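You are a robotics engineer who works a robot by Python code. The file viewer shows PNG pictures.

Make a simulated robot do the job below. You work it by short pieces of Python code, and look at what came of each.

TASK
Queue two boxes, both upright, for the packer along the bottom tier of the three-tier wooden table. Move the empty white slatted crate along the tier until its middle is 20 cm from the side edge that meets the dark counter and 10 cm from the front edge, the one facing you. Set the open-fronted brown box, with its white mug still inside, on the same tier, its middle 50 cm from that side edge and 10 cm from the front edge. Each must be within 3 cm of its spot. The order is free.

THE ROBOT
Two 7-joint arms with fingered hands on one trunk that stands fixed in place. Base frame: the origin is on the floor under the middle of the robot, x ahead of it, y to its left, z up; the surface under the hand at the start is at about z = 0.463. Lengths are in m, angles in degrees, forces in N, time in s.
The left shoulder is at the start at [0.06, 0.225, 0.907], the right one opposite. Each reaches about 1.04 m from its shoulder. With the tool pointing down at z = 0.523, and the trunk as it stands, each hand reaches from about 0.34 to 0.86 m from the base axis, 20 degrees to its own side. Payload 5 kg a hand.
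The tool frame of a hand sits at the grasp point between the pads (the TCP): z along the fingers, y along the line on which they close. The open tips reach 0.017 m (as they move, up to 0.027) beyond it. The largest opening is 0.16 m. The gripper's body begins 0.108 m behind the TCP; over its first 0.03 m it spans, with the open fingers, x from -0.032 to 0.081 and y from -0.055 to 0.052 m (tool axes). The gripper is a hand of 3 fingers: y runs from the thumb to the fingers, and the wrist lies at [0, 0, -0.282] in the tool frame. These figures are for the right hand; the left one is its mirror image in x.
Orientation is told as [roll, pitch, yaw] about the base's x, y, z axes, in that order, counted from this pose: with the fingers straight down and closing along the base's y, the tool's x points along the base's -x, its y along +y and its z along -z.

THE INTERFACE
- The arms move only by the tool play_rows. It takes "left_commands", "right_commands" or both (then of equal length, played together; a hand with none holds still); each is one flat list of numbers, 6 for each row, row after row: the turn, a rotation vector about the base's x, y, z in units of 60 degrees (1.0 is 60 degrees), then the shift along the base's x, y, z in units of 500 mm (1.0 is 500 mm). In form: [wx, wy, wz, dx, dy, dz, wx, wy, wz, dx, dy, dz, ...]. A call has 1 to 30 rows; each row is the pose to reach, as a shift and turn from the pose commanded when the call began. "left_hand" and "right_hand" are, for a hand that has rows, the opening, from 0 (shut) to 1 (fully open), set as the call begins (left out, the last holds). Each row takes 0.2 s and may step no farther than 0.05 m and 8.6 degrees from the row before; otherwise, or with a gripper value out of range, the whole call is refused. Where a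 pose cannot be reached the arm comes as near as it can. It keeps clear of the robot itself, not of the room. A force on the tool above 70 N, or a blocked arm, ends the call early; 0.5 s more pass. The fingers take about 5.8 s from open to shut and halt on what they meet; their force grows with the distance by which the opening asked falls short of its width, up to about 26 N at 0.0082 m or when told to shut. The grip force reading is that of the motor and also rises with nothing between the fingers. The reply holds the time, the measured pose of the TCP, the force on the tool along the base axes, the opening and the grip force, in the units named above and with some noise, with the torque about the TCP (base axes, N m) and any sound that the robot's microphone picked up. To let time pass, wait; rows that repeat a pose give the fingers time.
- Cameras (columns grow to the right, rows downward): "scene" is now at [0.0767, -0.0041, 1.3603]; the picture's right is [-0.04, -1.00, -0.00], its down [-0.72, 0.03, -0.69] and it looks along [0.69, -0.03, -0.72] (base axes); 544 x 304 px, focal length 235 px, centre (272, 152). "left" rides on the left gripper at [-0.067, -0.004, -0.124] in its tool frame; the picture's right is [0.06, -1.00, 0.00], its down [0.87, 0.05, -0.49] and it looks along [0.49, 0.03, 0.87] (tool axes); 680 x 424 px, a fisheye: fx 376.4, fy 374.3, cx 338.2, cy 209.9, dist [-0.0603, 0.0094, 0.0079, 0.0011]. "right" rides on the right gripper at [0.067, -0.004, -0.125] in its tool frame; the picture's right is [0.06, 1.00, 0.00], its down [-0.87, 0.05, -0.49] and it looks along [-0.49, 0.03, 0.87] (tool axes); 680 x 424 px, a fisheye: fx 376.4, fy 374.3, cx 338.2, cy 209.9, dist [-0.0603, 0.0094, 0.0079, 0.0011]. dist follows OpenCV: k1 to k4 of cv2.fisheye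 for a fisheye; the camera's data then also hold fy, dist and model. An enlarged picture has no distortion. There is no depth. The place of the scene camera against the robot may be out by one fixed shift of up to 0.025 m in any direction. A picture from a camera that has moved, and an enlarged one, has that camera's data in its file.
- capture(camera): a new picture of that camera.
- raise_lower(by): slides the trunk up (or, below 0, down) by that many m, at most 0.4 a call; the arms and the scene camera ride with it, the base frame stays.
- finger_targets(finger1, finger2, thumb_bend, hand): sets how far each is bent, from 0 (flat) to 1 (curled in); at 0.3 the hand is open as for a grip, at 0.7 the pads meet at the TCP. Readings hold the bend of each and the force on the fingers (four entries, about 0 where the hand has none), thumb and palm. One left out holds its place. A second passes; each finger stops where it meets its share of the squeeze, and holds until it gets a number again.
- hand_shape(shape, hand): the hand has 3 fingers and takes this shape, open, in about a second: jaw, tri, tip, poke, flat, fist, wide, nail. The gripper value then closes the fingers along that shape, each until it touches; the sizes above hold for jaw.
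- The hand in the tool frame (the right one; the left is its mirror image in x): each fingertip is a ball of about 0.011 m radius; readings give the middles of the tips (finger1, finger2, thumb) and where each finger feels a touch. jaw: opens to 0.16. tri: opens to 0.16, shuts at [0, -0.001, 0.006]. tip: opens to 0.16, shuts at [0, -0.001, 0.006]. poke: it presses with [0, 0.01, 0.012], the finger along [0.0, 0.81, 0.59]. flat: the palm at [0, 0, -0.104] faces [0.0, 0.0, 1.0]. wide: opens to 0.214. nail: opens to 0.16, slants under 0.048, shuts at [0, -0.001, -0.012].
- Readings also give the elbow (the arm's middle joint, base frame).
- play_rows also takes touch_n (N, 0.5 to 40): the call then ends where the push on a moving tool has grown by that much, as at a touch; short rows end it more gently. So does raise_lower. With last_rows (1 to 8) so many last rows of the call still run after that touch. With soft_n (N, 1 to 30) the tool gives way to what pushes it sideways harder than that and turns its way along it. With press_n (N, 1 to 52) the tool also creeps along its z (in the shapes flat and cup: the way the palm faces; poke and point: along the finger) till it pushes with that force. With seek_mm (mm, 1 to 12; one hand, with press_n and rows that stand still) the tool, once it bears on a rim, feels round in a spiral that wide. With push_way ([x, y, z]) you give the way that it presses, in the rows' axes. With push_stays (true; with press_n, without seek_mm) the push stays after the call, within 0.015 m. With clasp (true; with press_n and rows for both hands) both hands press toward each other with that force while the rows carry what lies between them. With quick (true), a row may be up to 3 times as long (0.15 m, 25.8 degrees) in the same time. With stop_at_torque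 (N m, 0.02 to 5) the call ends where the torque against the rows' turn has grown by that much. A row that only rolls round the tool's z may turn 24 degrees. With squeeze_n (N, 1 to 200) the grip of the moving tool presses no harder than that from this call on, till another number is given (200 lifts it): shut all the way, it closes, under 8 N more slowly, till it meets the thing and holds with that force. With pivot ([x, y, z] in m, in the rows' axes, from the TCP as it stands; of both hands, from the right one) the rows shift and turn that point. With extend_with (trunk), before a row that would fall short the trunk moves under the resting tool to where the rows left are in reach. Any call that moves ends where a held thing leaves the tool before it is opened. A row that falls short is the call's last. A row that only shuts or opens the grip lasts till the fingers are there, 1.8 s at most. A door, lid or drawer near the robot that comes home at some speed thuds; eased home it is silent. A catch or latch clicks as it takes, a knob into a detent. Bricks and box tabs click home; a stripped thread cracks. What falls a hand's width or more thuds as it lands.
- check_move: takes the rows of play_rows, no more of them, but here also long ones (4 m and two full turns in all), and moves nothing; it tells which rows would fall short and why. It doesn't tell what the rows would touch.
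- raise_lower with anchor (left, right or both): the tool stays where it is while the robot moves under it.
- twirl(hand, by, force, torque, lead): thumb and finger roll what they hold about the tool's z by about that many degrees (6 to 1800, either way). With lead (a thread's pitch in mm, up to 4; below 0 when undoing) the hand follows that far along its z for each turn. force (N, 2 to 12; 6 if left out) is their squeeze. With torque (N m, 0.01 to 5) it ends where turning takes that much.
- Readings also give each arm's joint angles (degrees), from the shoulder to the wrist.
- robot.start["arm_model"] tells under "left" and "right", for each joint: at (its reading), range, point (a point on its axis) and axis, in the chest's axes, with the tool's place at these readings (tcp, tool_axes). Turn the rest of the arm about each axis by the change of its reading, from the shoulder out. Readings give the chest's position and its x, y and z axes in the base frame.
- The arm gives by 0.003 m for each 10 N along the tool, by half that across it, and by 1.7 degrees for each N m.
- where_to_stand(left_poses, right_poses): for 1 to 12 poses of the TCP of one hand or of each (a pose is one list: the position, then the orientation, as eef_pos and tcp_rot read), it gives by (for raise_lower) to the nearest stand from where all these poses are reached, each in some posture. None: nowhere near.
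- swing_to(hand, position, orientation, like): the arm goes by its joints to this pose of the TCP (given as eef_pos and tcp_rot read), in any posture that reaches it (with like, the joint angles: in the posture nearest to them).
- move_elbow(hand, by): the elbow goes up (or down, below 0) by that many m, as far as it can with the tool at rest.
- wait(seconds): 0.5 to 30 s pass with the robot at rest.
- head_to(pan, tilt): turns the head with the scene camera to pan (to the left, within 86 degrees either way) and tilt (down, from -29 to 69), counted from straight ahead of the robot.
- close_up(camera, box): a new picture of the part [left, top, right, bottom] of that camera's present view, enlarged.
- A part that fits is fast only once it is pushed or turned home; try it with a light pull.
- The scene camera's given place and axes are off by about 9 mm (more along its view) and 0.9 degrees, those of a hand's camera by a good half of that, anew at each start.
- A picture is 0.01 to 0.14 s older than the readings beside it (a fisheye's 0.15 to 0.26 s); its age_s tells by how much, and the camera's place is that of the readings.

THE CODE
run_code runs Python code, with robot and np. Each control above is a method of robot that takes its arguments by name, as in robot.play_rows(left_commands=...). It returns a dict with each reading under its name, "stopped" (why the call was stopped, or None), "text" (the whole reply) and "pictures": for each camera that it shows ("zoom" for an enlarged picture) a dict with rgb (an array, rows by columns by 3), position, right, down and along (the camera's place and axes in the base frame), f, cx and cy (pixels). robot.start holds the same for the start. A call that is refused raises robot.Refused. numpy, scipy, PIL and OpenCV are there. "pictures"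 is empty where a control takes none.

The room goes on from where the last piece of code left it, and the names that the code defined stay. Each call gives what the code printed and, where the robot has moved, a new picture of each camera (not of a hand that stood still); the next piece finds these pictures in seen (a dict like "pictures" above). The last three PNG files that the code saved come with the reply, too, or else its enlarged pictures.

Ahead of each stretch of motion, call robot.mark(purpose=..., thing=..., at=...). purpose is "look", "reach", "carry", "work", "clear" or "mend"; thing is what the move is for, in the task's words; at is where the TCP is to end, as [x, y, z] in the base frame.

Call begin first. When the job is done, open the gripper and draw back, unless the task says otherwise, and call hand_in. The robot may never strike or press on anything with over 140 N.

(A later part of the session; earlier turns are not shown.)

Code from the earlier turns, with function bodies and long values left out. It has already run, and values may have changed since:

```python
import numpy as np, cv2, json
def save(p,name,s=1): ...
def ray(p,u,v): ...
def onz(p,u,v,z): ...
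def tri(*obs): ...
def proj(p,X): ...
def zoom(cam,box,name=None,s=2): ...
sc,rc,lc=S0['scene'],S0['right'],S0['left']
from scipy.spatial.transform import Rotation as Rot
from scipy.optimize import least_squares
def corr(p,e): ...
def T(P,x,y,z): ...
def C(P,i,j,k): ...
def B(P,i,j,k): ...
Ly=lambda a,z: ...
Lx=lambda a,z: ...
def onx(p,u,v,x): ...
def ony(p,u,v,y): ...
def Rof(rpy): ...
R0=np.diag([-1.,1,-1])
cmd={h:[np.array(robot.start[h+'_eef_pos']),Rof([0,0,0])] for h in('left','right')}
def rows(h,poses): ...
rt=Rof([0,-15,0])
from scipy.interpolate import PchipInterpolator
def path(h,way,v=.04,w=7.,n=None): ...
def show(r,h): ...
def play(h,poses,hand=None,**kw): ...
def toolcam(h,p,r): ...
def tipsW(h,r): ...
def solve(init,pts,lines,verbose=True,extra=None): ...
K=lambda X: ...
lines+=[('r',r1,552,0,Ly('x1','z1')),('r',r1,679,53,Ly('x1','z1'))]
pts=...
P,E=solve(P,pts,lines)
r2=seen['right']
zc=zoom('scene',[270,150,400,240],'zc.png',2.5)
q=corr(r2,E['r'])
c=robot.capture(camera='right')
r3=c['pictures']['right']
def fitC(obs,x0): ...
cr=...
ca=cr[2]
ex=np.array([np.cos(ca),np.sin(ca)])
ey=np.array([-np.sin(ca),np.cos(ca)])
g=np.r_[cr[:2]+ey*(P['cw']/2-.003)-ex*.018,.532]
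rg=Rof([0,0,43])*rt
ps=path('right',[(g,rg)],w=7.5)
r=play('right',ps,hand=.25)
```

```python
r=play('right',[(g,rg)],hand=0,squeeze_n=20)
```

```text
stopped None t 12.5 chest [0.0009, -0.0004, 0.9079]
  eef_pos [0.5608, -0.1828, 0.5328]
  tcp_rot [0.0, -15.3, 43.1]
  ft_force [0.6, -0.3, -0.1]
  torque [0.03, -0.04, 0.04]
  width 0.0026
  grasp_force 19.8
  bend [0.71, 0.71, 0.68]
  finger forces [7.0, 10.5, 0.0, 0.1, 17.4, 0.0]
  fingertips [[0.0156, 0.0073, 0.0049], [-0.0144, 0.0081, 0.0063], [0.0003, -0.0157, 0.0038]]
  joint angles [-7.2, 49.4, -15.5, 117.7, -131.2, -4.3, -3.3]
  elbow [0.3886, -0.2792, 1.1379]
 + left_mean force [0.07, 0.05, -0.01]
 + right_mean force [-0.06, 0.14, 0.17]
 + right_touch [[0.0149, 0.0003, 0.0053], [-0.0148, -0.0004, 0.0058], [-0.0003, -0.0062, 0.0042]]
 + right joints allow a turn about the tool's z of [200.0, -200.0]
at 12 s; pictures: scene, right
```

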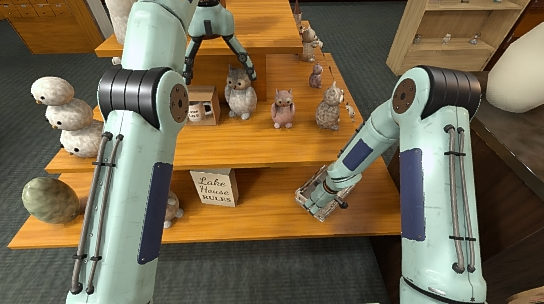

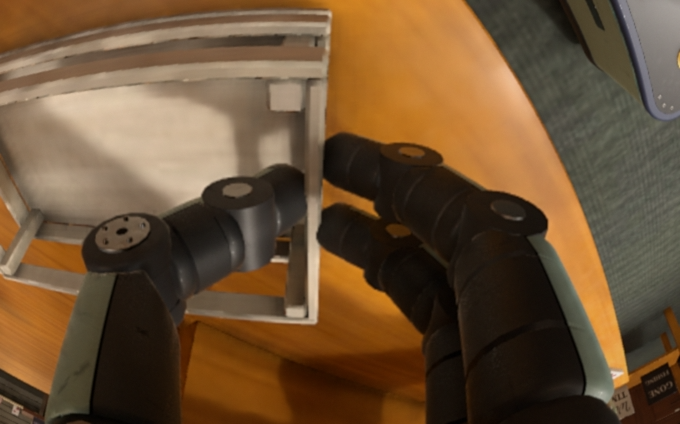

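```python
r4=seen['right'];rr4=r
cr=fitC([('r',r4,332,11,(-1,1,.05)),('r',r4,317,324,(1,1,1))],cr)
goalC=T(P,P['x1']+.1,P['y1']+.2,0)[:2]
dR=Rof([0,0,-43.1])
g2=np.r_[goalC,0]+dR.apply(g-np.r_[cr[:2],0]);g2[2]=g[2]+.0005;rg2=dR*rg
ps=path('right',[(g2,rg2)],v=.012,w=4.5);print(g2,len(ps),robot.check_move(right_commands=rows('right',ps))['text'])
robot.mark(purpose='carry',thing='white slatted crate',at=[float(x) for x in g2])
r=play('right',ps)
```

```text
[ 0.6584 -0.2612  0.7523] 43.10564488975725 0.5444337027119265
[ 0.5507 -0.2737  0.5325] 12 every row is in reach
right fingertips at the last pose, as now bent (base frame): [[0.538, -0.265, 0.524], [0.567, -0.265, 0.531], [0.552, -0.288, 0.529]]
stopped None t 15.4 chest [0.001, -0.0005, 0.9074]
  eef_pos [0.5514, -0.273, 0.5322]
  tcp_rot [0.0, -15.2, 0.1]
  ft_force [-0.8, 0.6, -0.4]
  torque [0.0, 0.01, 0.07]
  width 0.0019
  grasp_force 20.0
  bend [0.71, 0.71, 0.68]
  finger forces [6.4, 10.8, 0.0, 0.0, 17.0, 0.0]
  fingertips [[0.0151, 0.0082, 0.0063], [-0.0144, 0.0081, 0.0063], [-0.0002, -0.0143, 0.0047]]
  joint angles [4.5, 45.1, -7.7, 122.7, -123.0, 14.7, 12.6]
  elbow [0.3708, -0.3384, 1.1366]
 + right_touch [[0.0157, 0.0004, 0.0062], [-0.0142, 0.0001, 0.0064], [-0.0004, -0.0054, 0.0043]]
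 + right joints allow a turn about the tool's z of [250.0, -230.0]
at 15 s; pictures: scene, right
```

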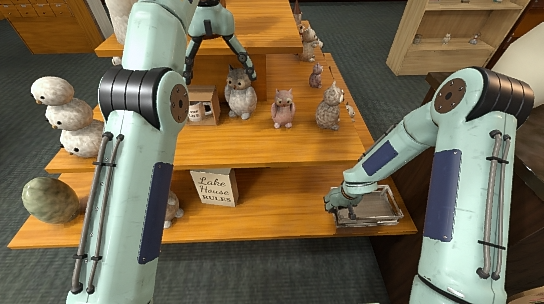

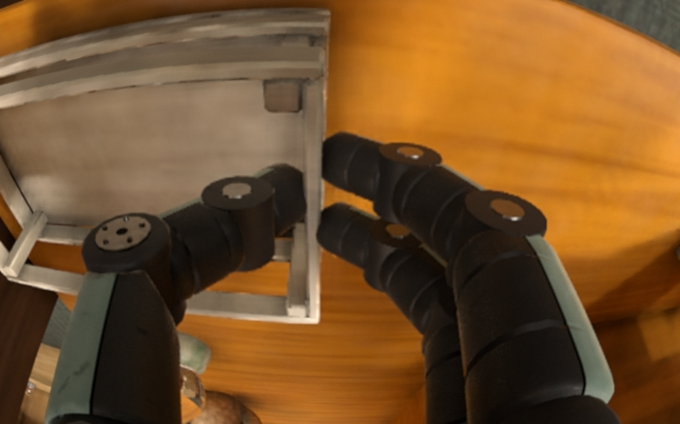

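```python
zd=zoom('scene',[315,175,425,243],'zd.png',2.5)
r5=seen['right']
tq=toolcam('right',corr(r5,E['r']),r)
for uv,x in [((123,231),.016),((236,190),.014),((506,208),.028),((410,151),.0265)]: print(onx(tq,*uv,x),onx(tq,*uv,x-.002))
print('open')
tq0=toolcam('right',corr(rc,E['r']),robot.start)
for uv,x in [((65,245),.016),((87,192),.014),((596,232),.028),((565,177),.0265)]: print(onx(tq0,*uv,x),onx(tq0,*uv,x-.002))
```

```text
[ 0.016  -0.0521 -0.0531] [ 0.014  -0.0542 -0.0502]
[ 0.014  -0.0268 -0.0234] [ 0.012  -0.0278 -0.0195]
[ 0.028   0.0444 -0.0532] [ 0.026   0.0467 -0.0494]
[ 0.0265  0.0273 -0.0149] [ 0.0245  0.0286 -0.0094]
open
[ 0.016  -0.0656 -0.06  ] [ 0.014  -0.0683 -0.0575]
[ 0.014  -0.0804 -0.0266] [ 0.012  -0.0836 -0.0229]
[ 0.028   0.0688 -0.0613] [ 0.026   0.0724 -0.058 ]
[ 0.0265  0.0833 -0.0233] [ 0.0245  0.0875 -0.0182]
at 15 s; pictures: zd.png
```

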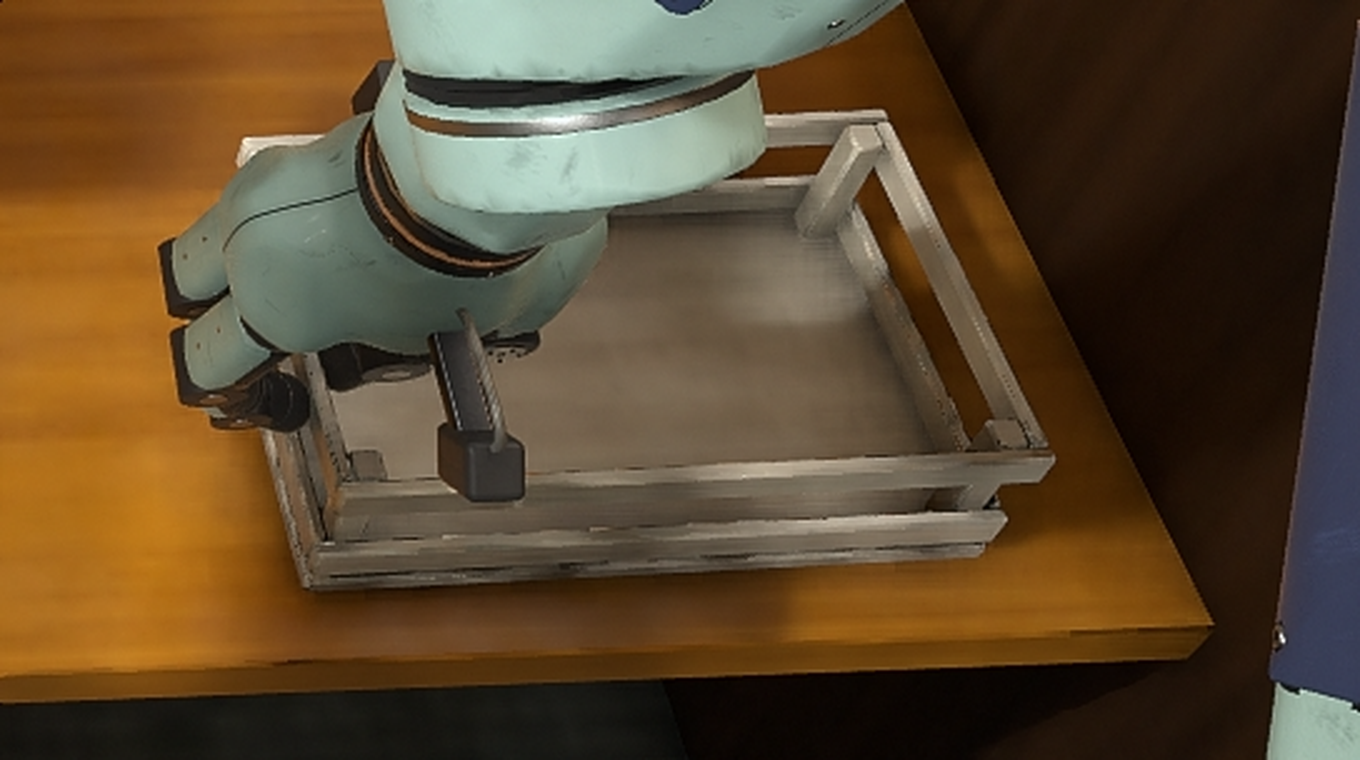

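```python
cr=fitC([('s',zd,306/2.5,590/2.5,(-1,1,0)),('s',zd,983/2.5,556/2.5,(-1,-1,0)),('s',zd,1057/2.5,455/2.5,(-1,-1,1)),('s',zd,885/2.5,109/2.5,(1,-1,1)),('s',zd,240/2.5,137/2.5,(1,1,1))],[.57,-.4,0])
co=onz(corr(zd,E['s']),1214/2.5,625/2.5,P['z1']);print(co,cr[:2]-co[:2])
AM=robot.start['arm_model']
def fk(h,q):
    m=AM[h];R=np.eye(3);t=np.zeros(3);Pp=[]
    for a,p,q0,qi in zip(m['axis'],m['point'],m['at'],q):
        a=np.array(a)/np.linalg.norm(a);p=np.array(p);Pp.append(R@p+t)
        Ri=Rot.from_rotvec(a*np.radians(qi-q0)).as_matrix();t=t+R@(p-Ri@p);R=R@Ri
    return R@np.array(m['tcp'])+t,R@np.array(m['tool_axes']).T,np.array(Pp)
print(fk('right',r['right_joint angles']))
```

```text
[ 0.5702 -0.398   0.0181] 1.0368918787049837 0.40016410591270773
[ 0.4688 -0.5962  0.4649] [0.1014 0.1982]
(array([ 0.5514, -0.2733, -0.3735]), array([[-0.9648, -0.0005,  0.2629],
       [-0.0002,  1.    ,  0.0012],
       [-0.2629,  0.0011, -0.9648]]), array([[ 0.0599, -0.1662, -0.1603],
       [ 0.0599, -0.2248,  0.0001],
       [ 0.145 , -0.2602,  0.0777],
       [ 0.3702, -0.3405,  0.2307],
       [ 0.43  , -0.3247,  0.1283],
       [ 0.4773, -0.2736, -0.1016],
       [ 0.4957, -0.2735, -0.1691]]))
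at 15 s; pictures: none, as the robot has not moved
```

```python
park=[.48,-.37,.70]
robot.mark(purpose='clear',thing='white slatted crate',at=park)
r=play('right',[(g2,rg2)],hand=.25)
r=play('right',path('right',[(g2+[-.008,0,.05],rt),(park,rt)],v=.035),hand=.4)
```

```text
stopped None t 17.1 chest [0.0009, -0.0005, 0.9075]
  eef_pos [0.5512, -0.2732, 0.5325]
  tcp_rot [-0.1, -15.2, 0.0]
  ft_force [-0.6, -0.1, -0.2]
  torque [0.02, 0.0, -0.01]
  width 0.0409
  grasp_force 0.1
  bend [0.6, 0.6, 0.6]
  finger forces [0.1, 0.0, 0.0, 0.1, 0.0, 0.0]
  fingertips [[0.0149, 0.0293, 0.0062], [-0.0149, 0.0296, 0.0056], [0.0001, -0.0339, 0.0053]]
  joint angles [4.4, 45.1, -7.8, 122.7, -122.9, 14.7, 12.6]
  elbow [0.3695, -0.3399, 1.1381]
 + left_mean force [0.05, -0.18, 0.07]
 + right_mean force [-0.13, 0.24, -0.24]
 + right joints allow a turn about the tool's z of [250.0, -230.0]
stopped None t 19.6 chest [0.0009, -0.0004, 0.908]
  eef_pos [0.4806, -0.3697, 0.6996]
  tcp_rot [0.0, -15.2, 0.1]
  ft_force [-0.1, 0.2, 0.6]
  torque [-0.02, -0.01, 0.02]
  width 0.0634
  grasp_force 0.1
  bend [0.54, 0.54, 0.54]
  finger forces [0.0, 0.1, 0.1, 0.0, 0.0, 0.0]
  fingertips [[0.015, 0.0419, 0.0063], [-0.015, 0.0422, 0.006], [-0.0002, -0.0447, 0.0047]]
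  joint angles [-39.4, 30.6, -70.1, 132.0, -120.7, -24.1, 23.6]
  elbow [0.2493, -0.24, 1.2628]
 + right joints allow a turn about the tool's z of [160.0, -230.0]
at 20 s; pictures: scene, right
```

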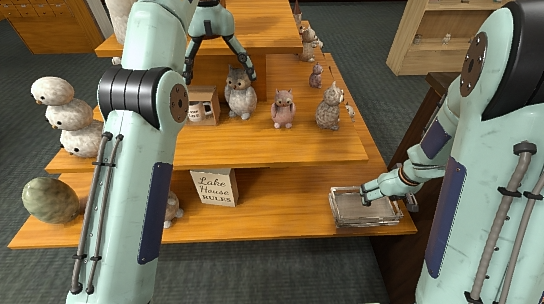

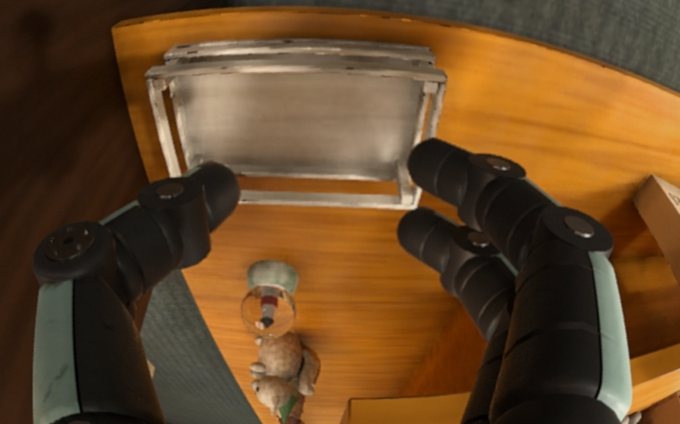

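```python
def RL(phi,roll,yaw=0): return Rof([0,0,yaw])*Rof([0,-(90-phi),0])*Rof([0,0,roll])
for sgn in(-1,1):
  for phi in(45,):
    ro=180*sgn
    W=[([.65,.15,1.025],RL(80,ro/4)),([.63,.19,1.02],RL(68,ro/2)),([.65,.23,1.01],RL(56,ro*.75)),([.72,.26,.98],RL(phi,ro,-2)),([.85,.258,.866],RL(phi,ro,-2)),([.845,.258,.88],RL(phi,ro,-2)),([.7,.2,.9],RL(phi,ro,-2)),([.51,.0,.9],RL(phi,ro)),([.51,-.09,.70],RL(phi,ro)),([.575,-.097,.6],RL(phi,ro)),([.575,-.097,.565],RL(phi,ro))]
    print(sgn,phi,robot.check_move(left_commands=rows('left',W))['text'])
zo=zoom('scene',[205,55,275,125],'zo.png',2.5)
```

```text
-1 45 left hand would fall short: row 5, 6, 7, 8, 9, 10 (row 5: joint 3, 7 at its end (1 is at the shoulder); short by 0.126 m and 0.0 degrees; another posture of the arm reaches the last pose; with extend_with the robot looks for a place from which the rows are in reach)
left fingertips at the last pose, as now bent (base frame): [[0.568, -0.188, 0.549], [0.589, -0.188, 0.571], [0.578, -0.005, 0.561]]
1 45 left hand would fall short: row 5, 6, 7, 8, 9, 10, 11 (row 5: joint 3, 7 at its end (1 is at the shoulder); short by 0.126 m and 0.0 degrees; another posture of the arm reaches the last pose; with extend_with the robot looks for a place from which the rows are in reach)
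left fingertips at the last pose, as now bent (base frame): [[0.568, -0.188, 0.549], [0.589, -0.188, 0.571], [0.578, -0.005, 0.561]]
at 20 s; pictures: scene, zo.png
```

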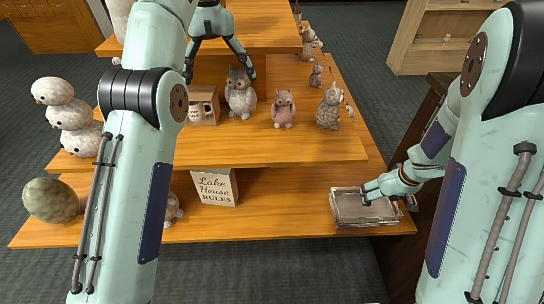

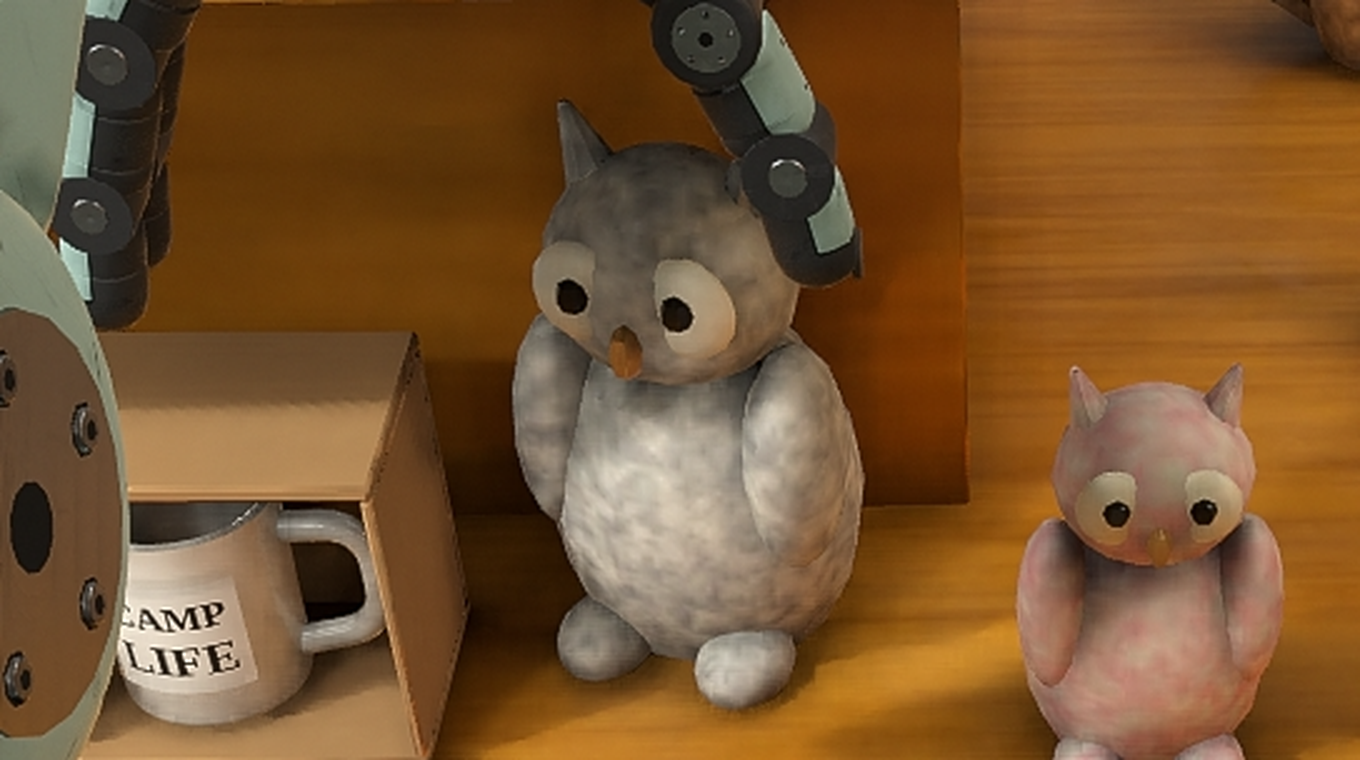

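```python
def ik(h,p,R,q0,cz=.907):
    Rt=R.as_matrix()@R0;p=np.array(p)-[0,0,cz];q0=np.array(q0,float)
    def res(q):
        t,Rq,_=fk(h,q);return np.r_[(t-p)*100,Rot.from_matrix(Rq@Rt.T).as_rotvec()*30,(q-q0)*.002]
    s=least_squares(res,q0);return s.x,np.linalg.norm(s.fun[:6])
def rows(h,poses):
    p0,r0=cmd[h];out=[];last=np.zeros(3)
    for p,r in poses:
        w=(r*r0.inv()).as_rotvec(degrees=True);n=np.linalg.norm(w)
        if n>1e-6:
            w2=w*(n-360)/n
            if np.linalg.norm(w2-last)<np.linalg.norm(w-last):w=w2
        last=w;out+=list(w/60)+list((np.array(p)-p0)/.5)
    return [float(x) for x in out]
for sgn in(-1,1):
    phi=45;ro=180*sgn
    W=[([.65,.15,1.025],RL(80,ro/4)),([.63,.19,1.02],RL(68,ro/2)),([.65,.23,1.01],RL(56,ro*.75)),([.72,.26,.98],RL(phi,ro,-2)),([.85,.258,.866],RL(phi,ro,-2)),([.845,.258,.88],RL(phi,ro,-2)),([.7,.2,.9],RL(phi,ro,-2)),([.51,.0,.9],RL(phi,ro)),([.51,-.09,.70],RL(phi,ro)),([.575,-.097,.6],RL(phi,ro)),([.575,-.097,.565],RL(phi,ro))]
    q=r['left_joint angles']
    for p,R in W:
        q,e=ik('left',p,R,q);print(q.round(0),round(e,3),(fk('left',q)[2][3]+[0,0,.907]).round(2))
    print(sgn,robot.check_move(left_commands=rows('left',W))['text'])
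```

```text
[-28.  29. -13.  67. -46.  98.  32.] 0.002 [0.26 0.25 1.26]
[-25.  15.  -7.  88. -47.  75.   2.] 0.001 [0.19 0.3  1.28]
[-19.   9.  -6. 100. -48.  53. -33.] 0.001 [0.15 0.33 1.28]
[ -8.  13.  -1. 102. -50.  30. -70.] 0.001 [0.19 0.34 1.27]
[ -3.  36.  -2.  84. -49.  22. -68.] 0.0 [0.32 0.32 1.2 ]
[ -3.  34.  -1.  85. -49.  24. -69.] 0.0 [0.32 0.32 1.2 ]
[-18.  17.  -9. 113. -77.  21. -31.] 0.003 [0.21 0.31 1.27]
[-46.  16.   3. 131. -94.  52.   2.] 0.001 [0.16 0.25 1.3 ]
[ -45.   49.    5.  128. -125.   60.   41.] 0.001 [0.29 0.09 1.21]
[ -38.   64.    2.  117. -137.   59.   47.] 0.0 [0.36 0.05 1.12]
[ -38.   69.    1.  115. -141.   60.   50.] 0.0 [0.37 0.04 1.09]
-1 every row is in reach
left fingertips at the last pose, as now bent (base frame): [[0.568, -0.188, 0.549], [0.589, -0.188, 0.571], [0.578, -0.005, 0.561]]
[-40.  31. -33.  67. -34.  97. 116.] 0.003 [0.25 0.21 1.26]
[-52.  18. -44.  88. -32.  71. 173.] 0.002 [0.17 0.25 1.29]
[-63.  14. -58. 100. -27.  48. 224.] 0.002 [0.14 0.27 1.3 ]
[-53.  21. -58. 102.   0.  24. 252.] 0.001 [0.18 0.25 1.29]
[-23.  39. -33.  84.  12.  18. 245.] 0.001 [0.33 0.24 1.21]
[-24.  38. -35.  85.  12.  19. 245.] 0.0 [0.32 0.24 1.22]
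[-56.  27. -57. 113.  13.   8. 254.] 0.001 [0.2  0.21 1.29]
[-110.   48.  -83.  131.   23.   15.  276.] 0.001 [-0.    0.04  1.26]
[-91.  66. -49. 128.  36. -10. 298.] 0.001 [ 0.08 -0.08  1.17]
[-76.  77. -41. 117.  36. -19. 303.] 0.0 [ 0.18 -0.11  1.1 ]
[-74.  81. -39. 115.  37. -22. 305.] 0.0 [ 0.19 -0.12  1.07]
1 left hand would fall short: row 5, 6, 7, 8, 9, 10, 11 (row 5: joint 3, 7 at its end (1 is at the shoulder); short by 0.126 m and 0.0 degrees; another posture of the arm reaches the last pose; with extend_with the robot looks for a place from which the rows are in reach)
left fingertips at the last pose, as now bent (base frame): [[0.568, -0.188, 0.549], [0.589, -0.188, 0.571], [0.578, -0.005, 0.561]]
at 20 s; pictures: scene
```

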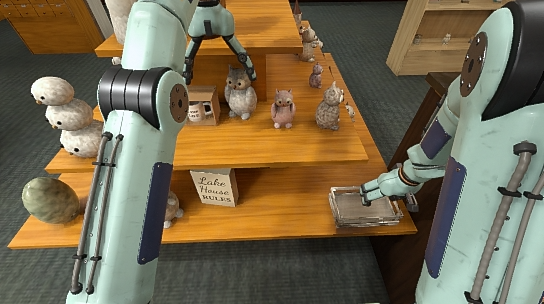

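```python
ang={'left':[90,0,0]}
def pathL(way,v=.04,w=7.5,n=None):
    X=np.array([np.r_[cmd['left'][0],ang['left']]]+[np.array(x,float) for x in way])
    cost=lambda D:np.maximum(np.linalg.norm(D[:,:3],axis=1)/v,np.linalg.norm(D[:,3:],axis=1)/w)
    t=np.r_[0,np.cumsum(cost(np.diff(X,axis=0))+1e-6)]
    f=PchipInterpolator(t,X);tt=np.linspace(0,t[-1],600);Y=f(tt)
    s=np.r_[0,np.cumsum(cost(np.diff(Y,axis=0))+1e-9)]
    if n is None: n=int(np.ceil(s[-1]))+2
    sp=np.array([min(1,(i+1)/3,(n-i)/3) for i in range(n)]);u=np.cumsum(sp)/sp.sum()*s[-1]
    Z=f(np.interp(u,s,tt))
    return [(z[:3],RL(*z[3:])) for z in Z]
HP=np.array([[.015,.091,.006,.012],[-.015,.091,.006,.012],[0,-.092,.005,.012],[.015,.086,-.022,.015],[-.015,.086,-.022,.015],[0,-.086,-.022,.016],[.015,.07,-.06,.017],[-.015,.07,-.06,.017],[0,-.07,-.06,.018],[-.077,0,-.14,.022],[0,.03,-.13,.035],[0,-.03,-.13,.035],[0,0,-.16,.042],[0,0,-.19,.042],[0,0,-.22,.045],[0,0,-.25,.055],[0,0,-.28,.058]])
def clear(ps):
    bx={'top':([.77,-.12,1.044],[1.6,.486,1.075]),'mid':([.589,-.35,.736],[1.8,.726,.766])};out={}
    for n,(a,b) in bx.items():
        m=[]
        for p,R in ps:
            Wp=p+HP[:,:3]@(R.as_matrix()@R0).T;m.append((np.linalg.norm(Wp-np.clip(Wp,a,b),axis=1)-HP[:,3]).min())
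        out[n]=np.round(m,3)
    return out
way=[[.645,.16,1.025,79,-45,0],[.635,.20,1.02,67,-90,0],[.66,.24,1.005,55,-138,-1],[.745,.263,.962,45,-180,-2.3]]
ps=pathL(way,w=7.8);print(len(ps),clear(ps)['top'])
t=robot.check_move(left_commands=rows('left',ps))['text'];print(t)
if t.startswith('every') and clear(ps)['top'].min()>.02:
    robot.mark(purpose='reach',thing='open-fronted brown box',at=[.845,.259,.867])
    r=play('left',ps,hand=1);ang['left']=way[-1][3:]
```

```text
26 [0.049 0.049 0.049 0.048 0.047 0.043 0.039 0.036 0.033 0.032 0.033 0.034
 0.037 0.036 0.035 0.035 0.035 0.035 0.036 0.037 0.037 0.038 0.042 0.043
 0.047 0.049]
every row is in reach
left fingertips at the last pose, as now bent (base frame): [[0.734, 0.173, 0.946], [0.756, 0.172, 0.968], [0.752, 0.355, 0.958]]
stopped None t 25.2 chest [0.001, -0.0004, 0.908]
  eef_pos [0.745, 0.2629, 0.9603]
  tcp_rot [-0.1, 44.7, 177.5]
  ft_force [0.1, 0.6, -0.2]
  torque [0.0, -0.01, -0.03]
  width 0.1597
  grasp_force 0.2
  bend [0.3, 0.3, 0.3]
  finger forces [0.1, 0.0, 0.0, 0.0, 0.0, 0.0]
  fingertips [[-0.0146, 0.0913, 0.0058], [0.0144, 0.0906, 0.0062], [0.0006, -0.0917, 0.0052]]
  joint angles [-7.8, 16.8, -3.1, 99.1, -47.2, 28.2, -71.7]
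  elbow [0.2114, 0.3352, 1.2637]
 + left joints allow a turn about the tool's z of [110.0, -340.0]
at 25 s; pictures: scene, left
```

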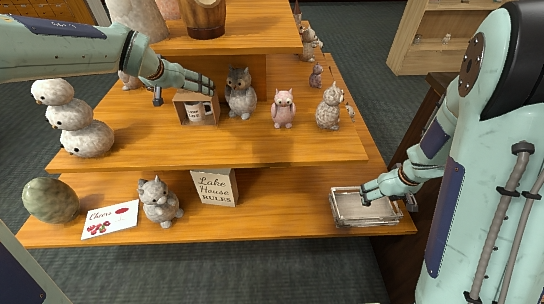

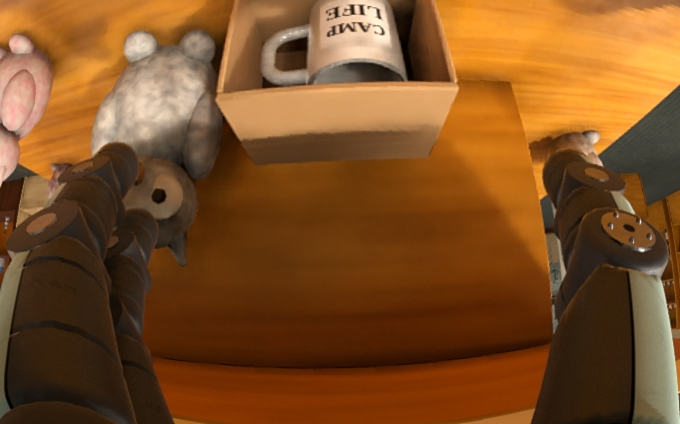

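```python
l1=seen['left'];rl1=r
ze=zoom('scene',[150,60,270,135],'ze.png',2.5)
zf=zoom('left',[150,0,490,220],'zf.png',2)
```

```text
at 25 s; pictures: ze.png, zf.png
```

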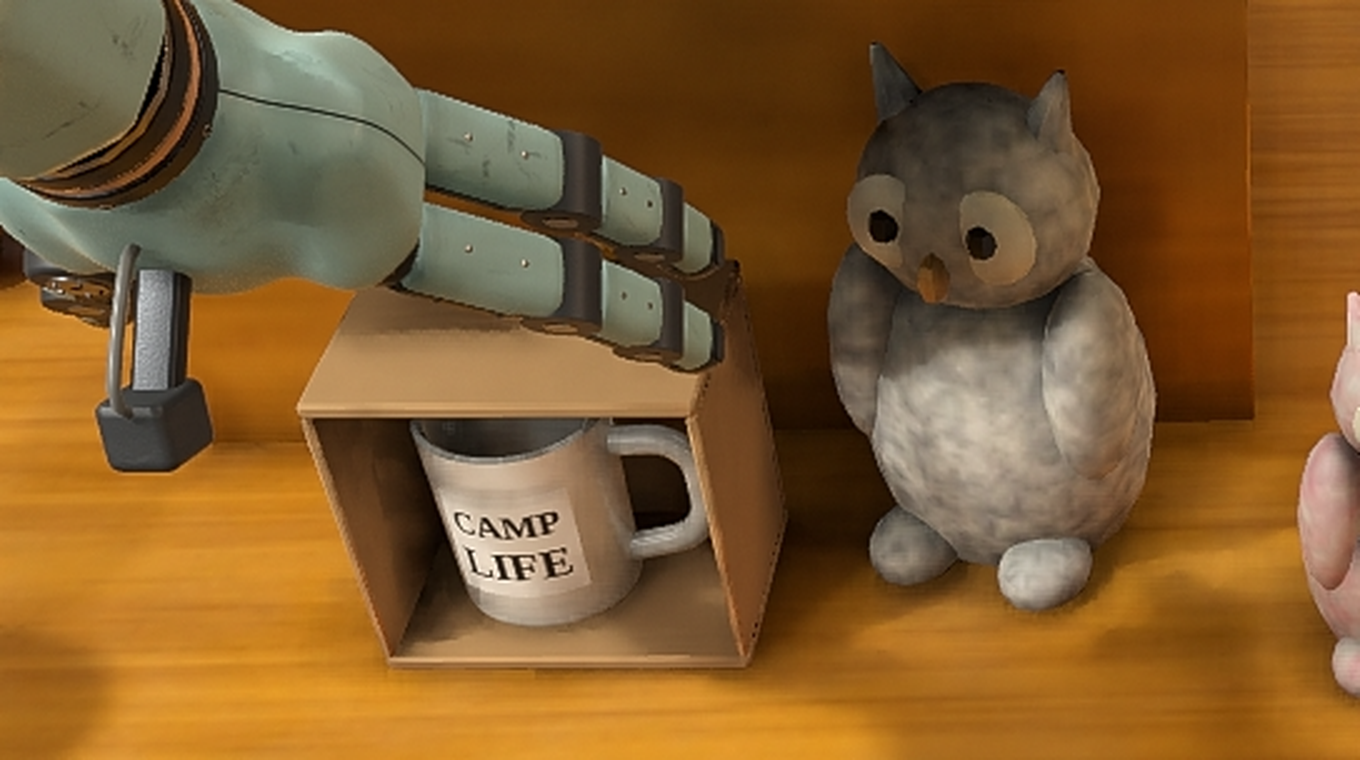

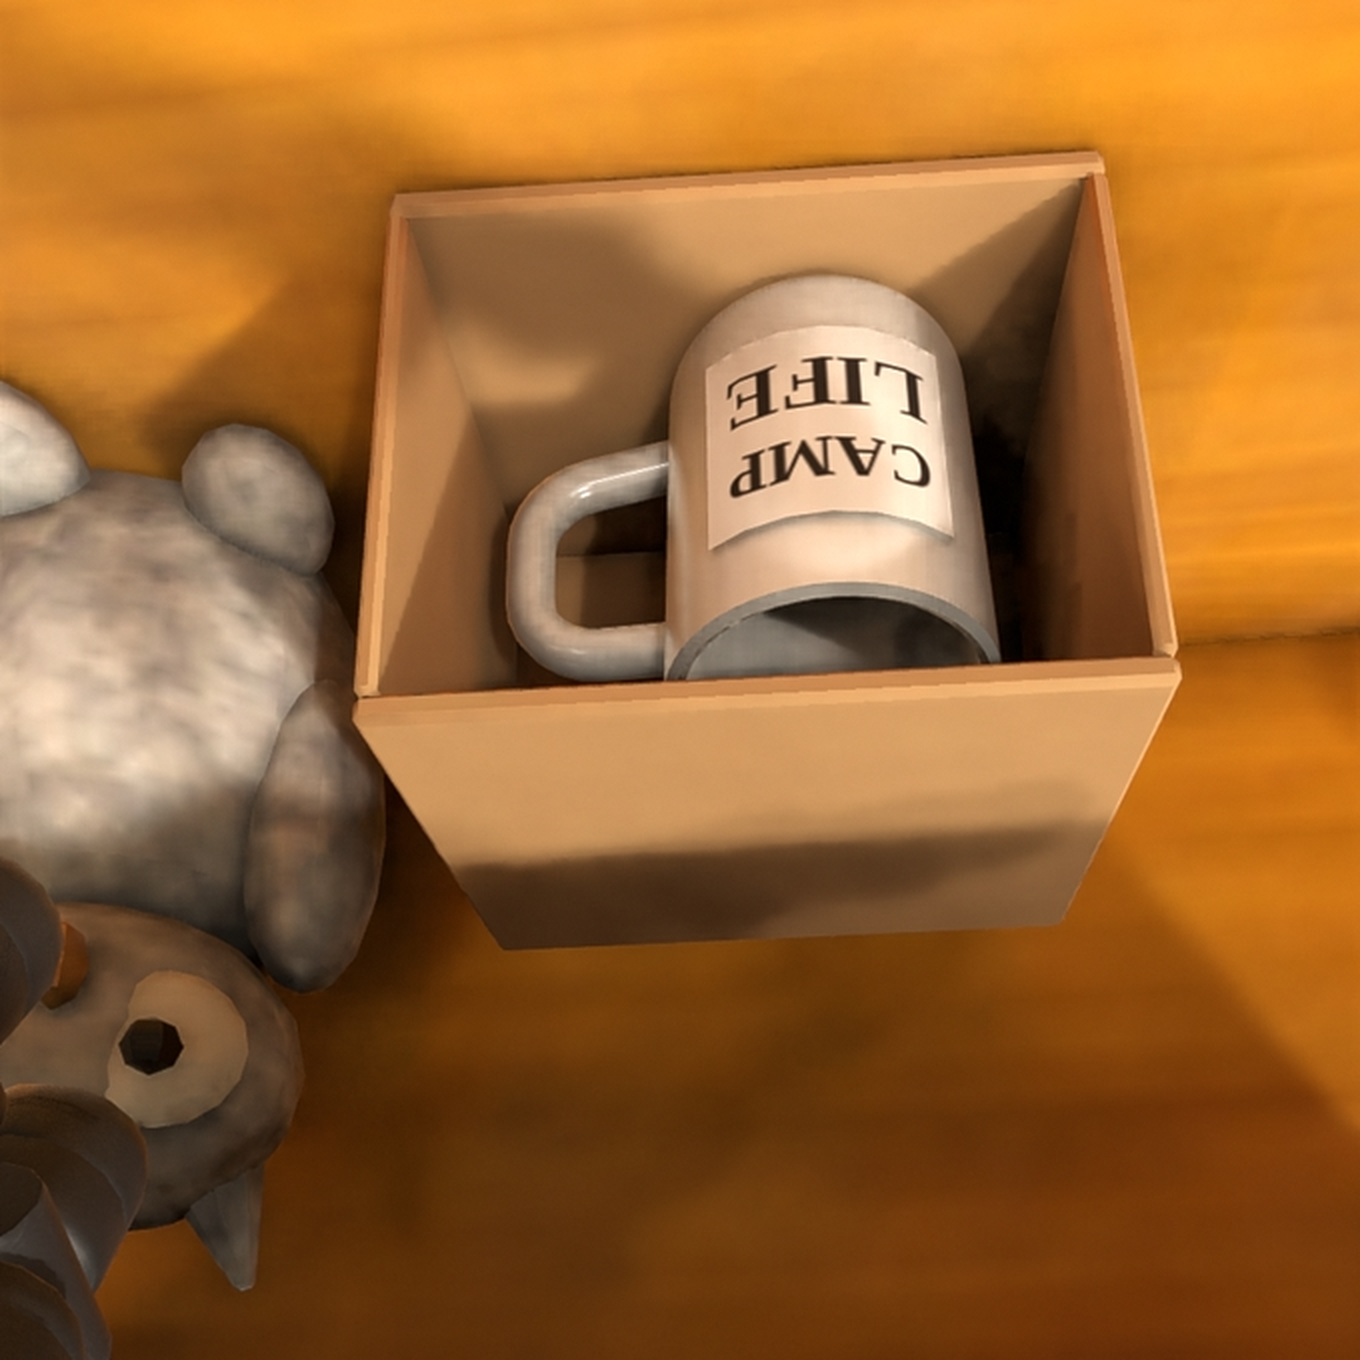

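```python
Bf=lambda *ijk:(lambda P:B(P,*ijk))
new=[('l',zf,u/2,v/2,Bf(*k)) for u,v,k in [(394,195,(0,-1,0)),(1102,151,(0,1,0)),(352,721,(0,-1,1)),(1183,678,(0,1,1)),(503,951,(1,-1,1)),(1062,924,(1,1,1))]]
new+=[('s',ze,u/2.5,v/2.5,Bf(*k)) for u,v,k in [(747,668,(0,-1,0)),(389,669,(0,1,0)),(693,409,(0,-1,1)),(297,408,(0,1,1)),(787,517,(1,-1,0))]]
for c,p,u,v,f in new: print((proj(corr(p,E[c]),f(P))-[u,v]).round(1),end=' ')
print()
pts2=pts+new
P,E=solve(P,pts2,lines)
qs,ql=corr(ze,E['s']),corr(zf,E['l'])
print('eye',tri((qs,883/2.5,226/2.5),(ql,75,523)),'wing',tri((qs,830/2.5,325/2.5),(ql,190,435)),'ear',tri((qs,875/2.5,43/2.5),(ql,122,644)))
print('mug rim front',tri((qs,490/2.5,461/2.5),(ql,420,293)),'handle',tri((qs,612/2.5,438/2.5),(ql,333,325)))
print('centre',B(P,.5,0,1),np.degrees(P['ba']))
```

```text
[-11.1  -9.6] [ -1.  -18.2] [ -4.5 -16.7] [  2.6 -25.2] [ -1.4 -11. ] [  2.5 -15.9] [-0.1  0.6] [-3.2  0.1] [-0.9  2.4] [-3.2  2.8] [ 0.  -1.1] 
yaw -0.0018±0.0023; x1 0.4704±0.0012; y1 -0.5947±0.0027; z1 0.4650±0.0024; y1l 0.9992±0.0072; x2 0.5914±0.0009; y2 -0.3484±0.0019; z2 0.7658±0.0014; y2l 0.7306±0.0049; x3 0.7710±0.0012; y3 -0.1189±0.0030; z3 1.0757±0.0023; y3l 0.4880±0.0038; cx 0.5585±0.0016; cy -0.3089±0.0011; ca -0.0023±0.0047; cw 0.2480±0.0015; cd 0.1481±0.0014; ch 0.0716±0.0025; bx 0.7947±0.0009; by 0.2611±0.0006; ba -0.0526±0.0060; bw 0.1414±0.0010; bd 0.1017±0.0019; bh 0.1191±0.0010; sx 0.6103±0.0019; sy 0.1385±0.0026
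{'s': array([-0.0027,  0.0122, -0.0077,  0.0073, -0.0006,  0.0041]), 'r': array([ 0.0051,  0.001 ,  0.0015, -0.0031,  0.0087,  0.0119]), 'l': array([-0.0015,  0.0059,  0.0114,  0.0047, -0.0023,  0.0025])} 33.84032349645311 2.853968315471803 68
eye (array([0.8482, 0.1223, 0.9209]), [0.001, 0.001]) wing (array([0.8852, 0.1542, 0.8614]), [0.0012, 0.0012]) ear (array([0.894 , 0.1226, 0.9672]), [0.0013, 0.0013])
mug rim front (array([0.8172, 0.275 , 0.847 ]), [0.0004, 0.0004]) handle (array([0.8435, 0.2362, 0.838 ]), [0.0006, 0.0006])
centre [0.8455 0.2584 0.8849] -3.016245526062557
at 25 s; pictures: none, as the robot has not moved
```

```python
way=[[.80,.261,.916,45,-180,-3],[.848,.2588,.868,45,-180,-3]]
ps=pathL(way,v=.02);print(len(ps),clear(ps)['top'])
r=play('left',ps);ang['left']=way[-1][3:]
zg=zoom('scene',[150,60,270,135],'zg.png',2.5)
```

```text
9 [0.047 0.043 0.044 0.04  0.033 0.029 0.027 0.028 0.028]
stopped None t 27.2 chest [0.0005, -0.0005, 0.9081]
  eef_pos [0.8471, 0.2579, 0.8689]
  tcp_rot [0.2, 44.9, 177.2]
  ft_force [-2.1, -1.1, 4.1]
  torque [-0.1, 0.11, 0.03]
  width 0.1597
  grasp_force 0.1
  bend [0.28, 0.3, 0.3]
  finger forces [3.5, 0.0, 0.1, 0.0, 1.8, 0.1]
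  fingertips [[-0.0153, 0.0929, 0.0049], [0.0144, 0.0906, 0.0062], [-0.0003, -0.093, 0.0049]]
  joint angles [-2.9, 35.0, -2.2, 84.6, -45.3, 21.8, -71.8]
  elbow [0.3214, 0.3175, 1.2014]
 + left_touch [[-0.0194, 0.0689, -0.0418], None, [-0.005, -0.072, -0.028]]
 + left joints allow a turn about the tool's z of [110.0, -340.0]
at 27 s; pictures: scene, left, zg.png
```

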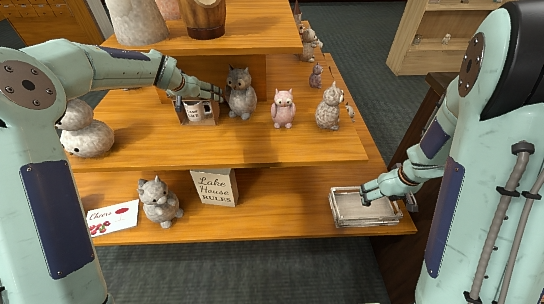

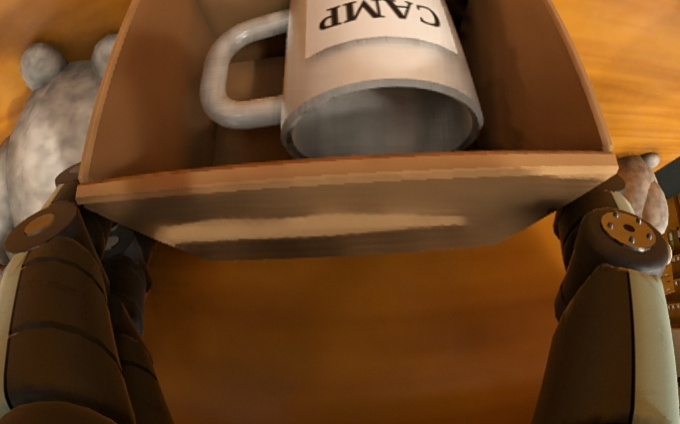

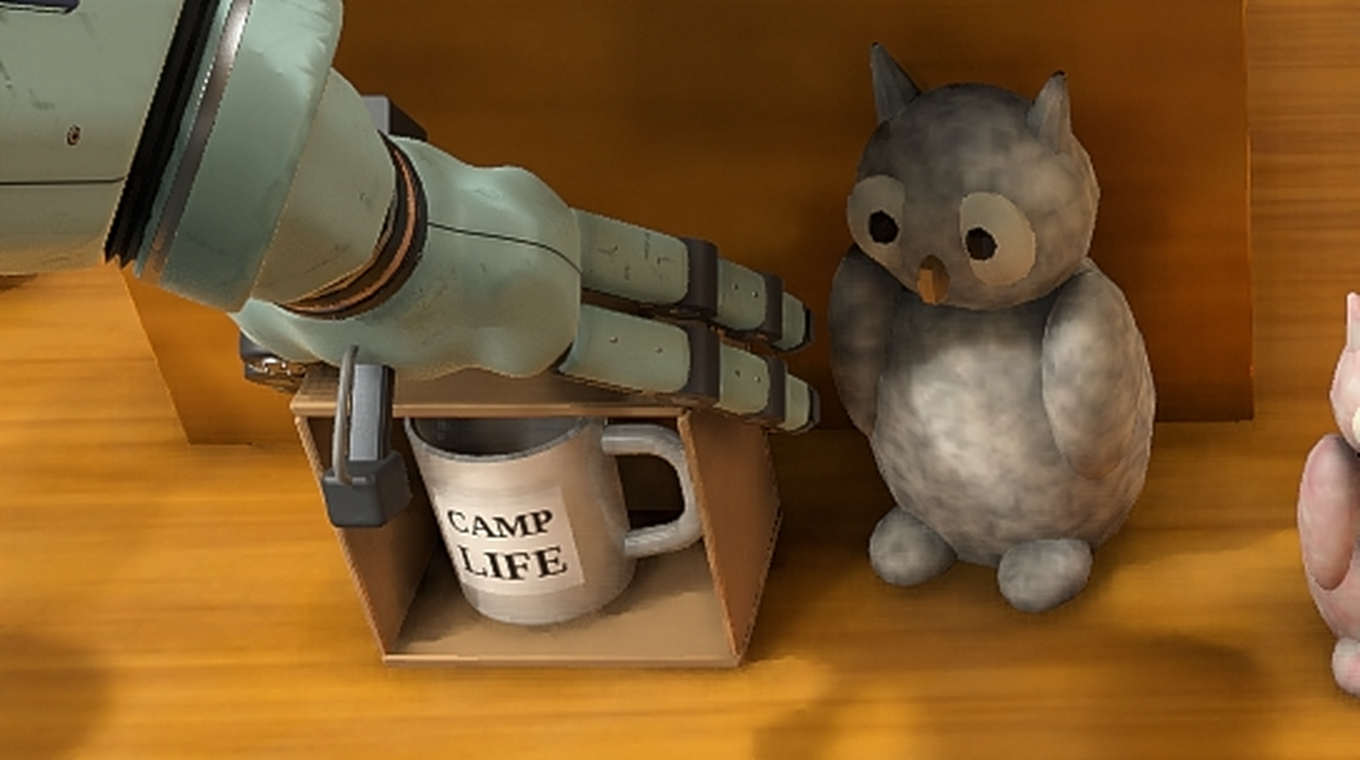

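```python
gb=np.array([.848,.2595,.871]);Rb=RL(45,-180,-3)
r=play('left',[(gb,Rb)]*5,hand=0,squeeze_n=24)
zg=zoom('scene',[150,60,270,135],'zg.png',2.5)
```

```text
stopped None t 28.7 chest [0.0007, -0.0005, 0.908]
  eef_pos [0.848, 0.2588, 0.8705]
  tcp_rot [0.0, 44.9, 177.2]
  ft_force [-0.4, -0.6, 1.4]
  torque [0.01, 0.13, -0.02]
  width 0.1516
  grasp_force 24.0
  bend [0.31, 0.37, 0.31]
  finger forces [8.4, 4.1, 0.0, 0.0, 10.5, 0.1]
  fingertips [[-0.0148, 0.0892, 0.0073], [0.0148, 0.0765, 0.0058], [-0.0006, -0.0882, 0.0061]]
  joint angles [-2.8, 34.9, -2.1, 84.4, -45.3, 22.0, -72.1]
  elbow [0.3198, 0.3202, 1.1998]
 + left_mean force [-0.48, -1.55, 1.3]
 + left_touch [[-0.0177, 0.069, -0.0396], [0.0148, 0.0679, 0.0062], [-0.0028, -0.0697, -0.0267]]
 + right_mean force [0.1, -0.15, 0.05]
 + left joints allow a turn about the tool's z of [110.0, -340.0]
at 29 s; pictures: scene, left, zg.png
```

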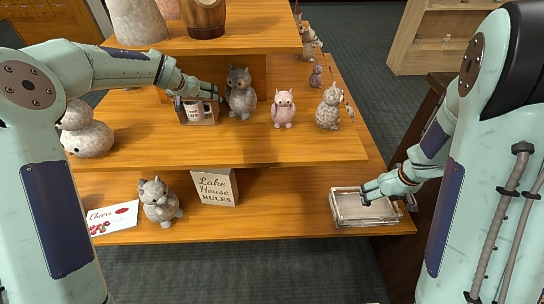

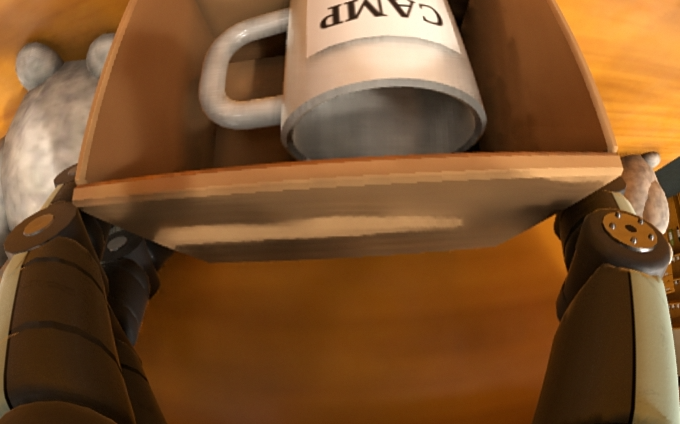

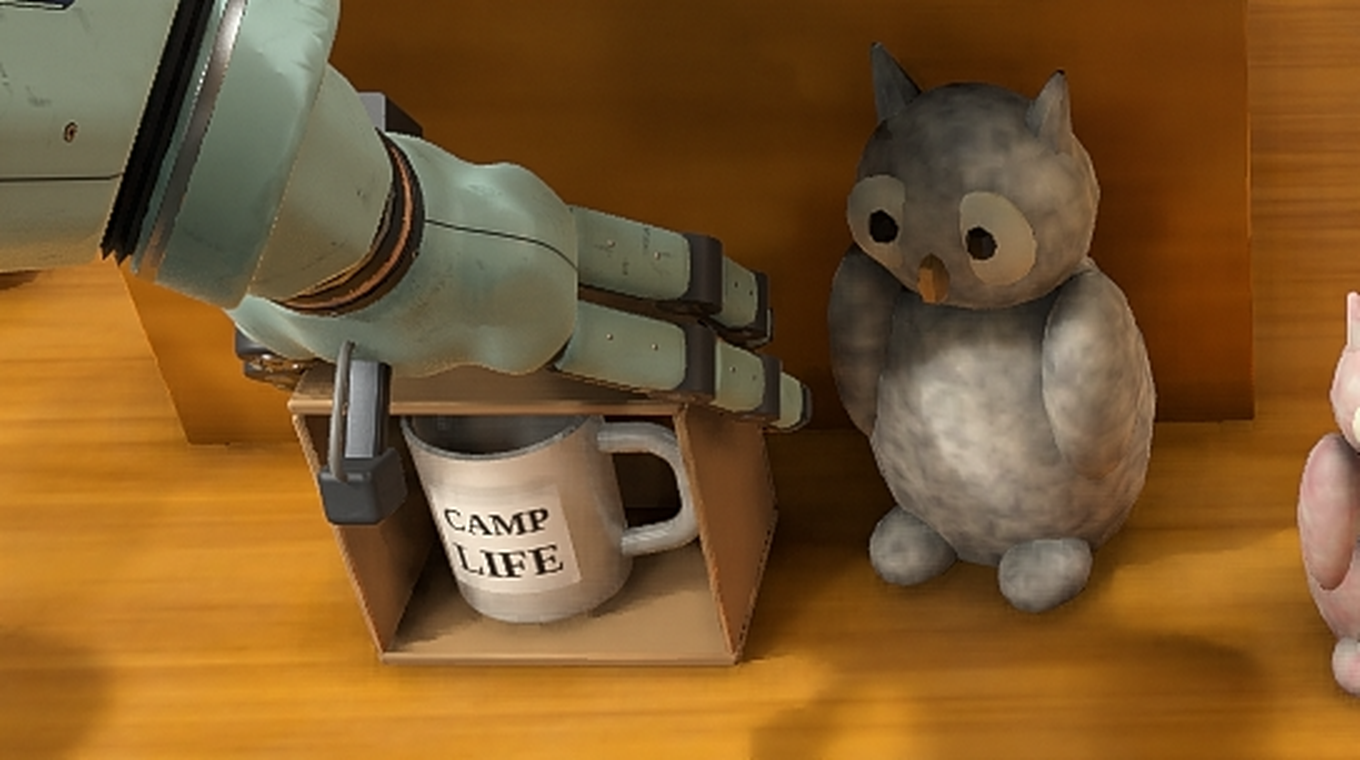

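```python
l2=seen['left'];rl2=r
robot.mark(purpose='carry',thing='open-fronted brown box',at=[.571,-.096,.57])
way=[[.840,.260,.883,45,-180,-3]]
r=play('left',pathL(way,v=.004),squeeze_n=200)
zg=zoom('scene',[150,60,270,135],'zg.png',2.5)
```

```text
stopped None t 30.4 chest [0.001, -0.0004, 0.9079]
  eef_pos [0.8388, 0.2605, 0.8805]
  tcp_rot [-0.2, 44.9, 176.9]
  ft_force [0.0, 0.2, -2.2]
  torque [-0.03, 0.03, -0.04]
  width 0.1399
  grasp_force 25.4
  bend [0.37, 0.39, 0.34]
  finger forces [8.3, 13.6, 0.1, 0.0, 21.9, 0.1]
  fingertips [[-0.0148, 0.0757, 0.0091], [0.0149, 0.0711, 0.0088], [-0.0002, -0.0789, 0.0079]]
  joint angles [-3.1, 33.2, -2.1, 85.7, -45.5, 22.7, -72.3]
  elbow [0.3127, 0.3185, 1.2081]
 + left_touch [[-0.0169, 0.0634, -0.0399], [0.0152, 0.0648, 0.0075], [-0.0008, -0.0692, -0.0079]]
 + left joints allow a turn about the tool's z of [110.0, -340.0]
at 30 s; pictures: scene, left, zg.png
```

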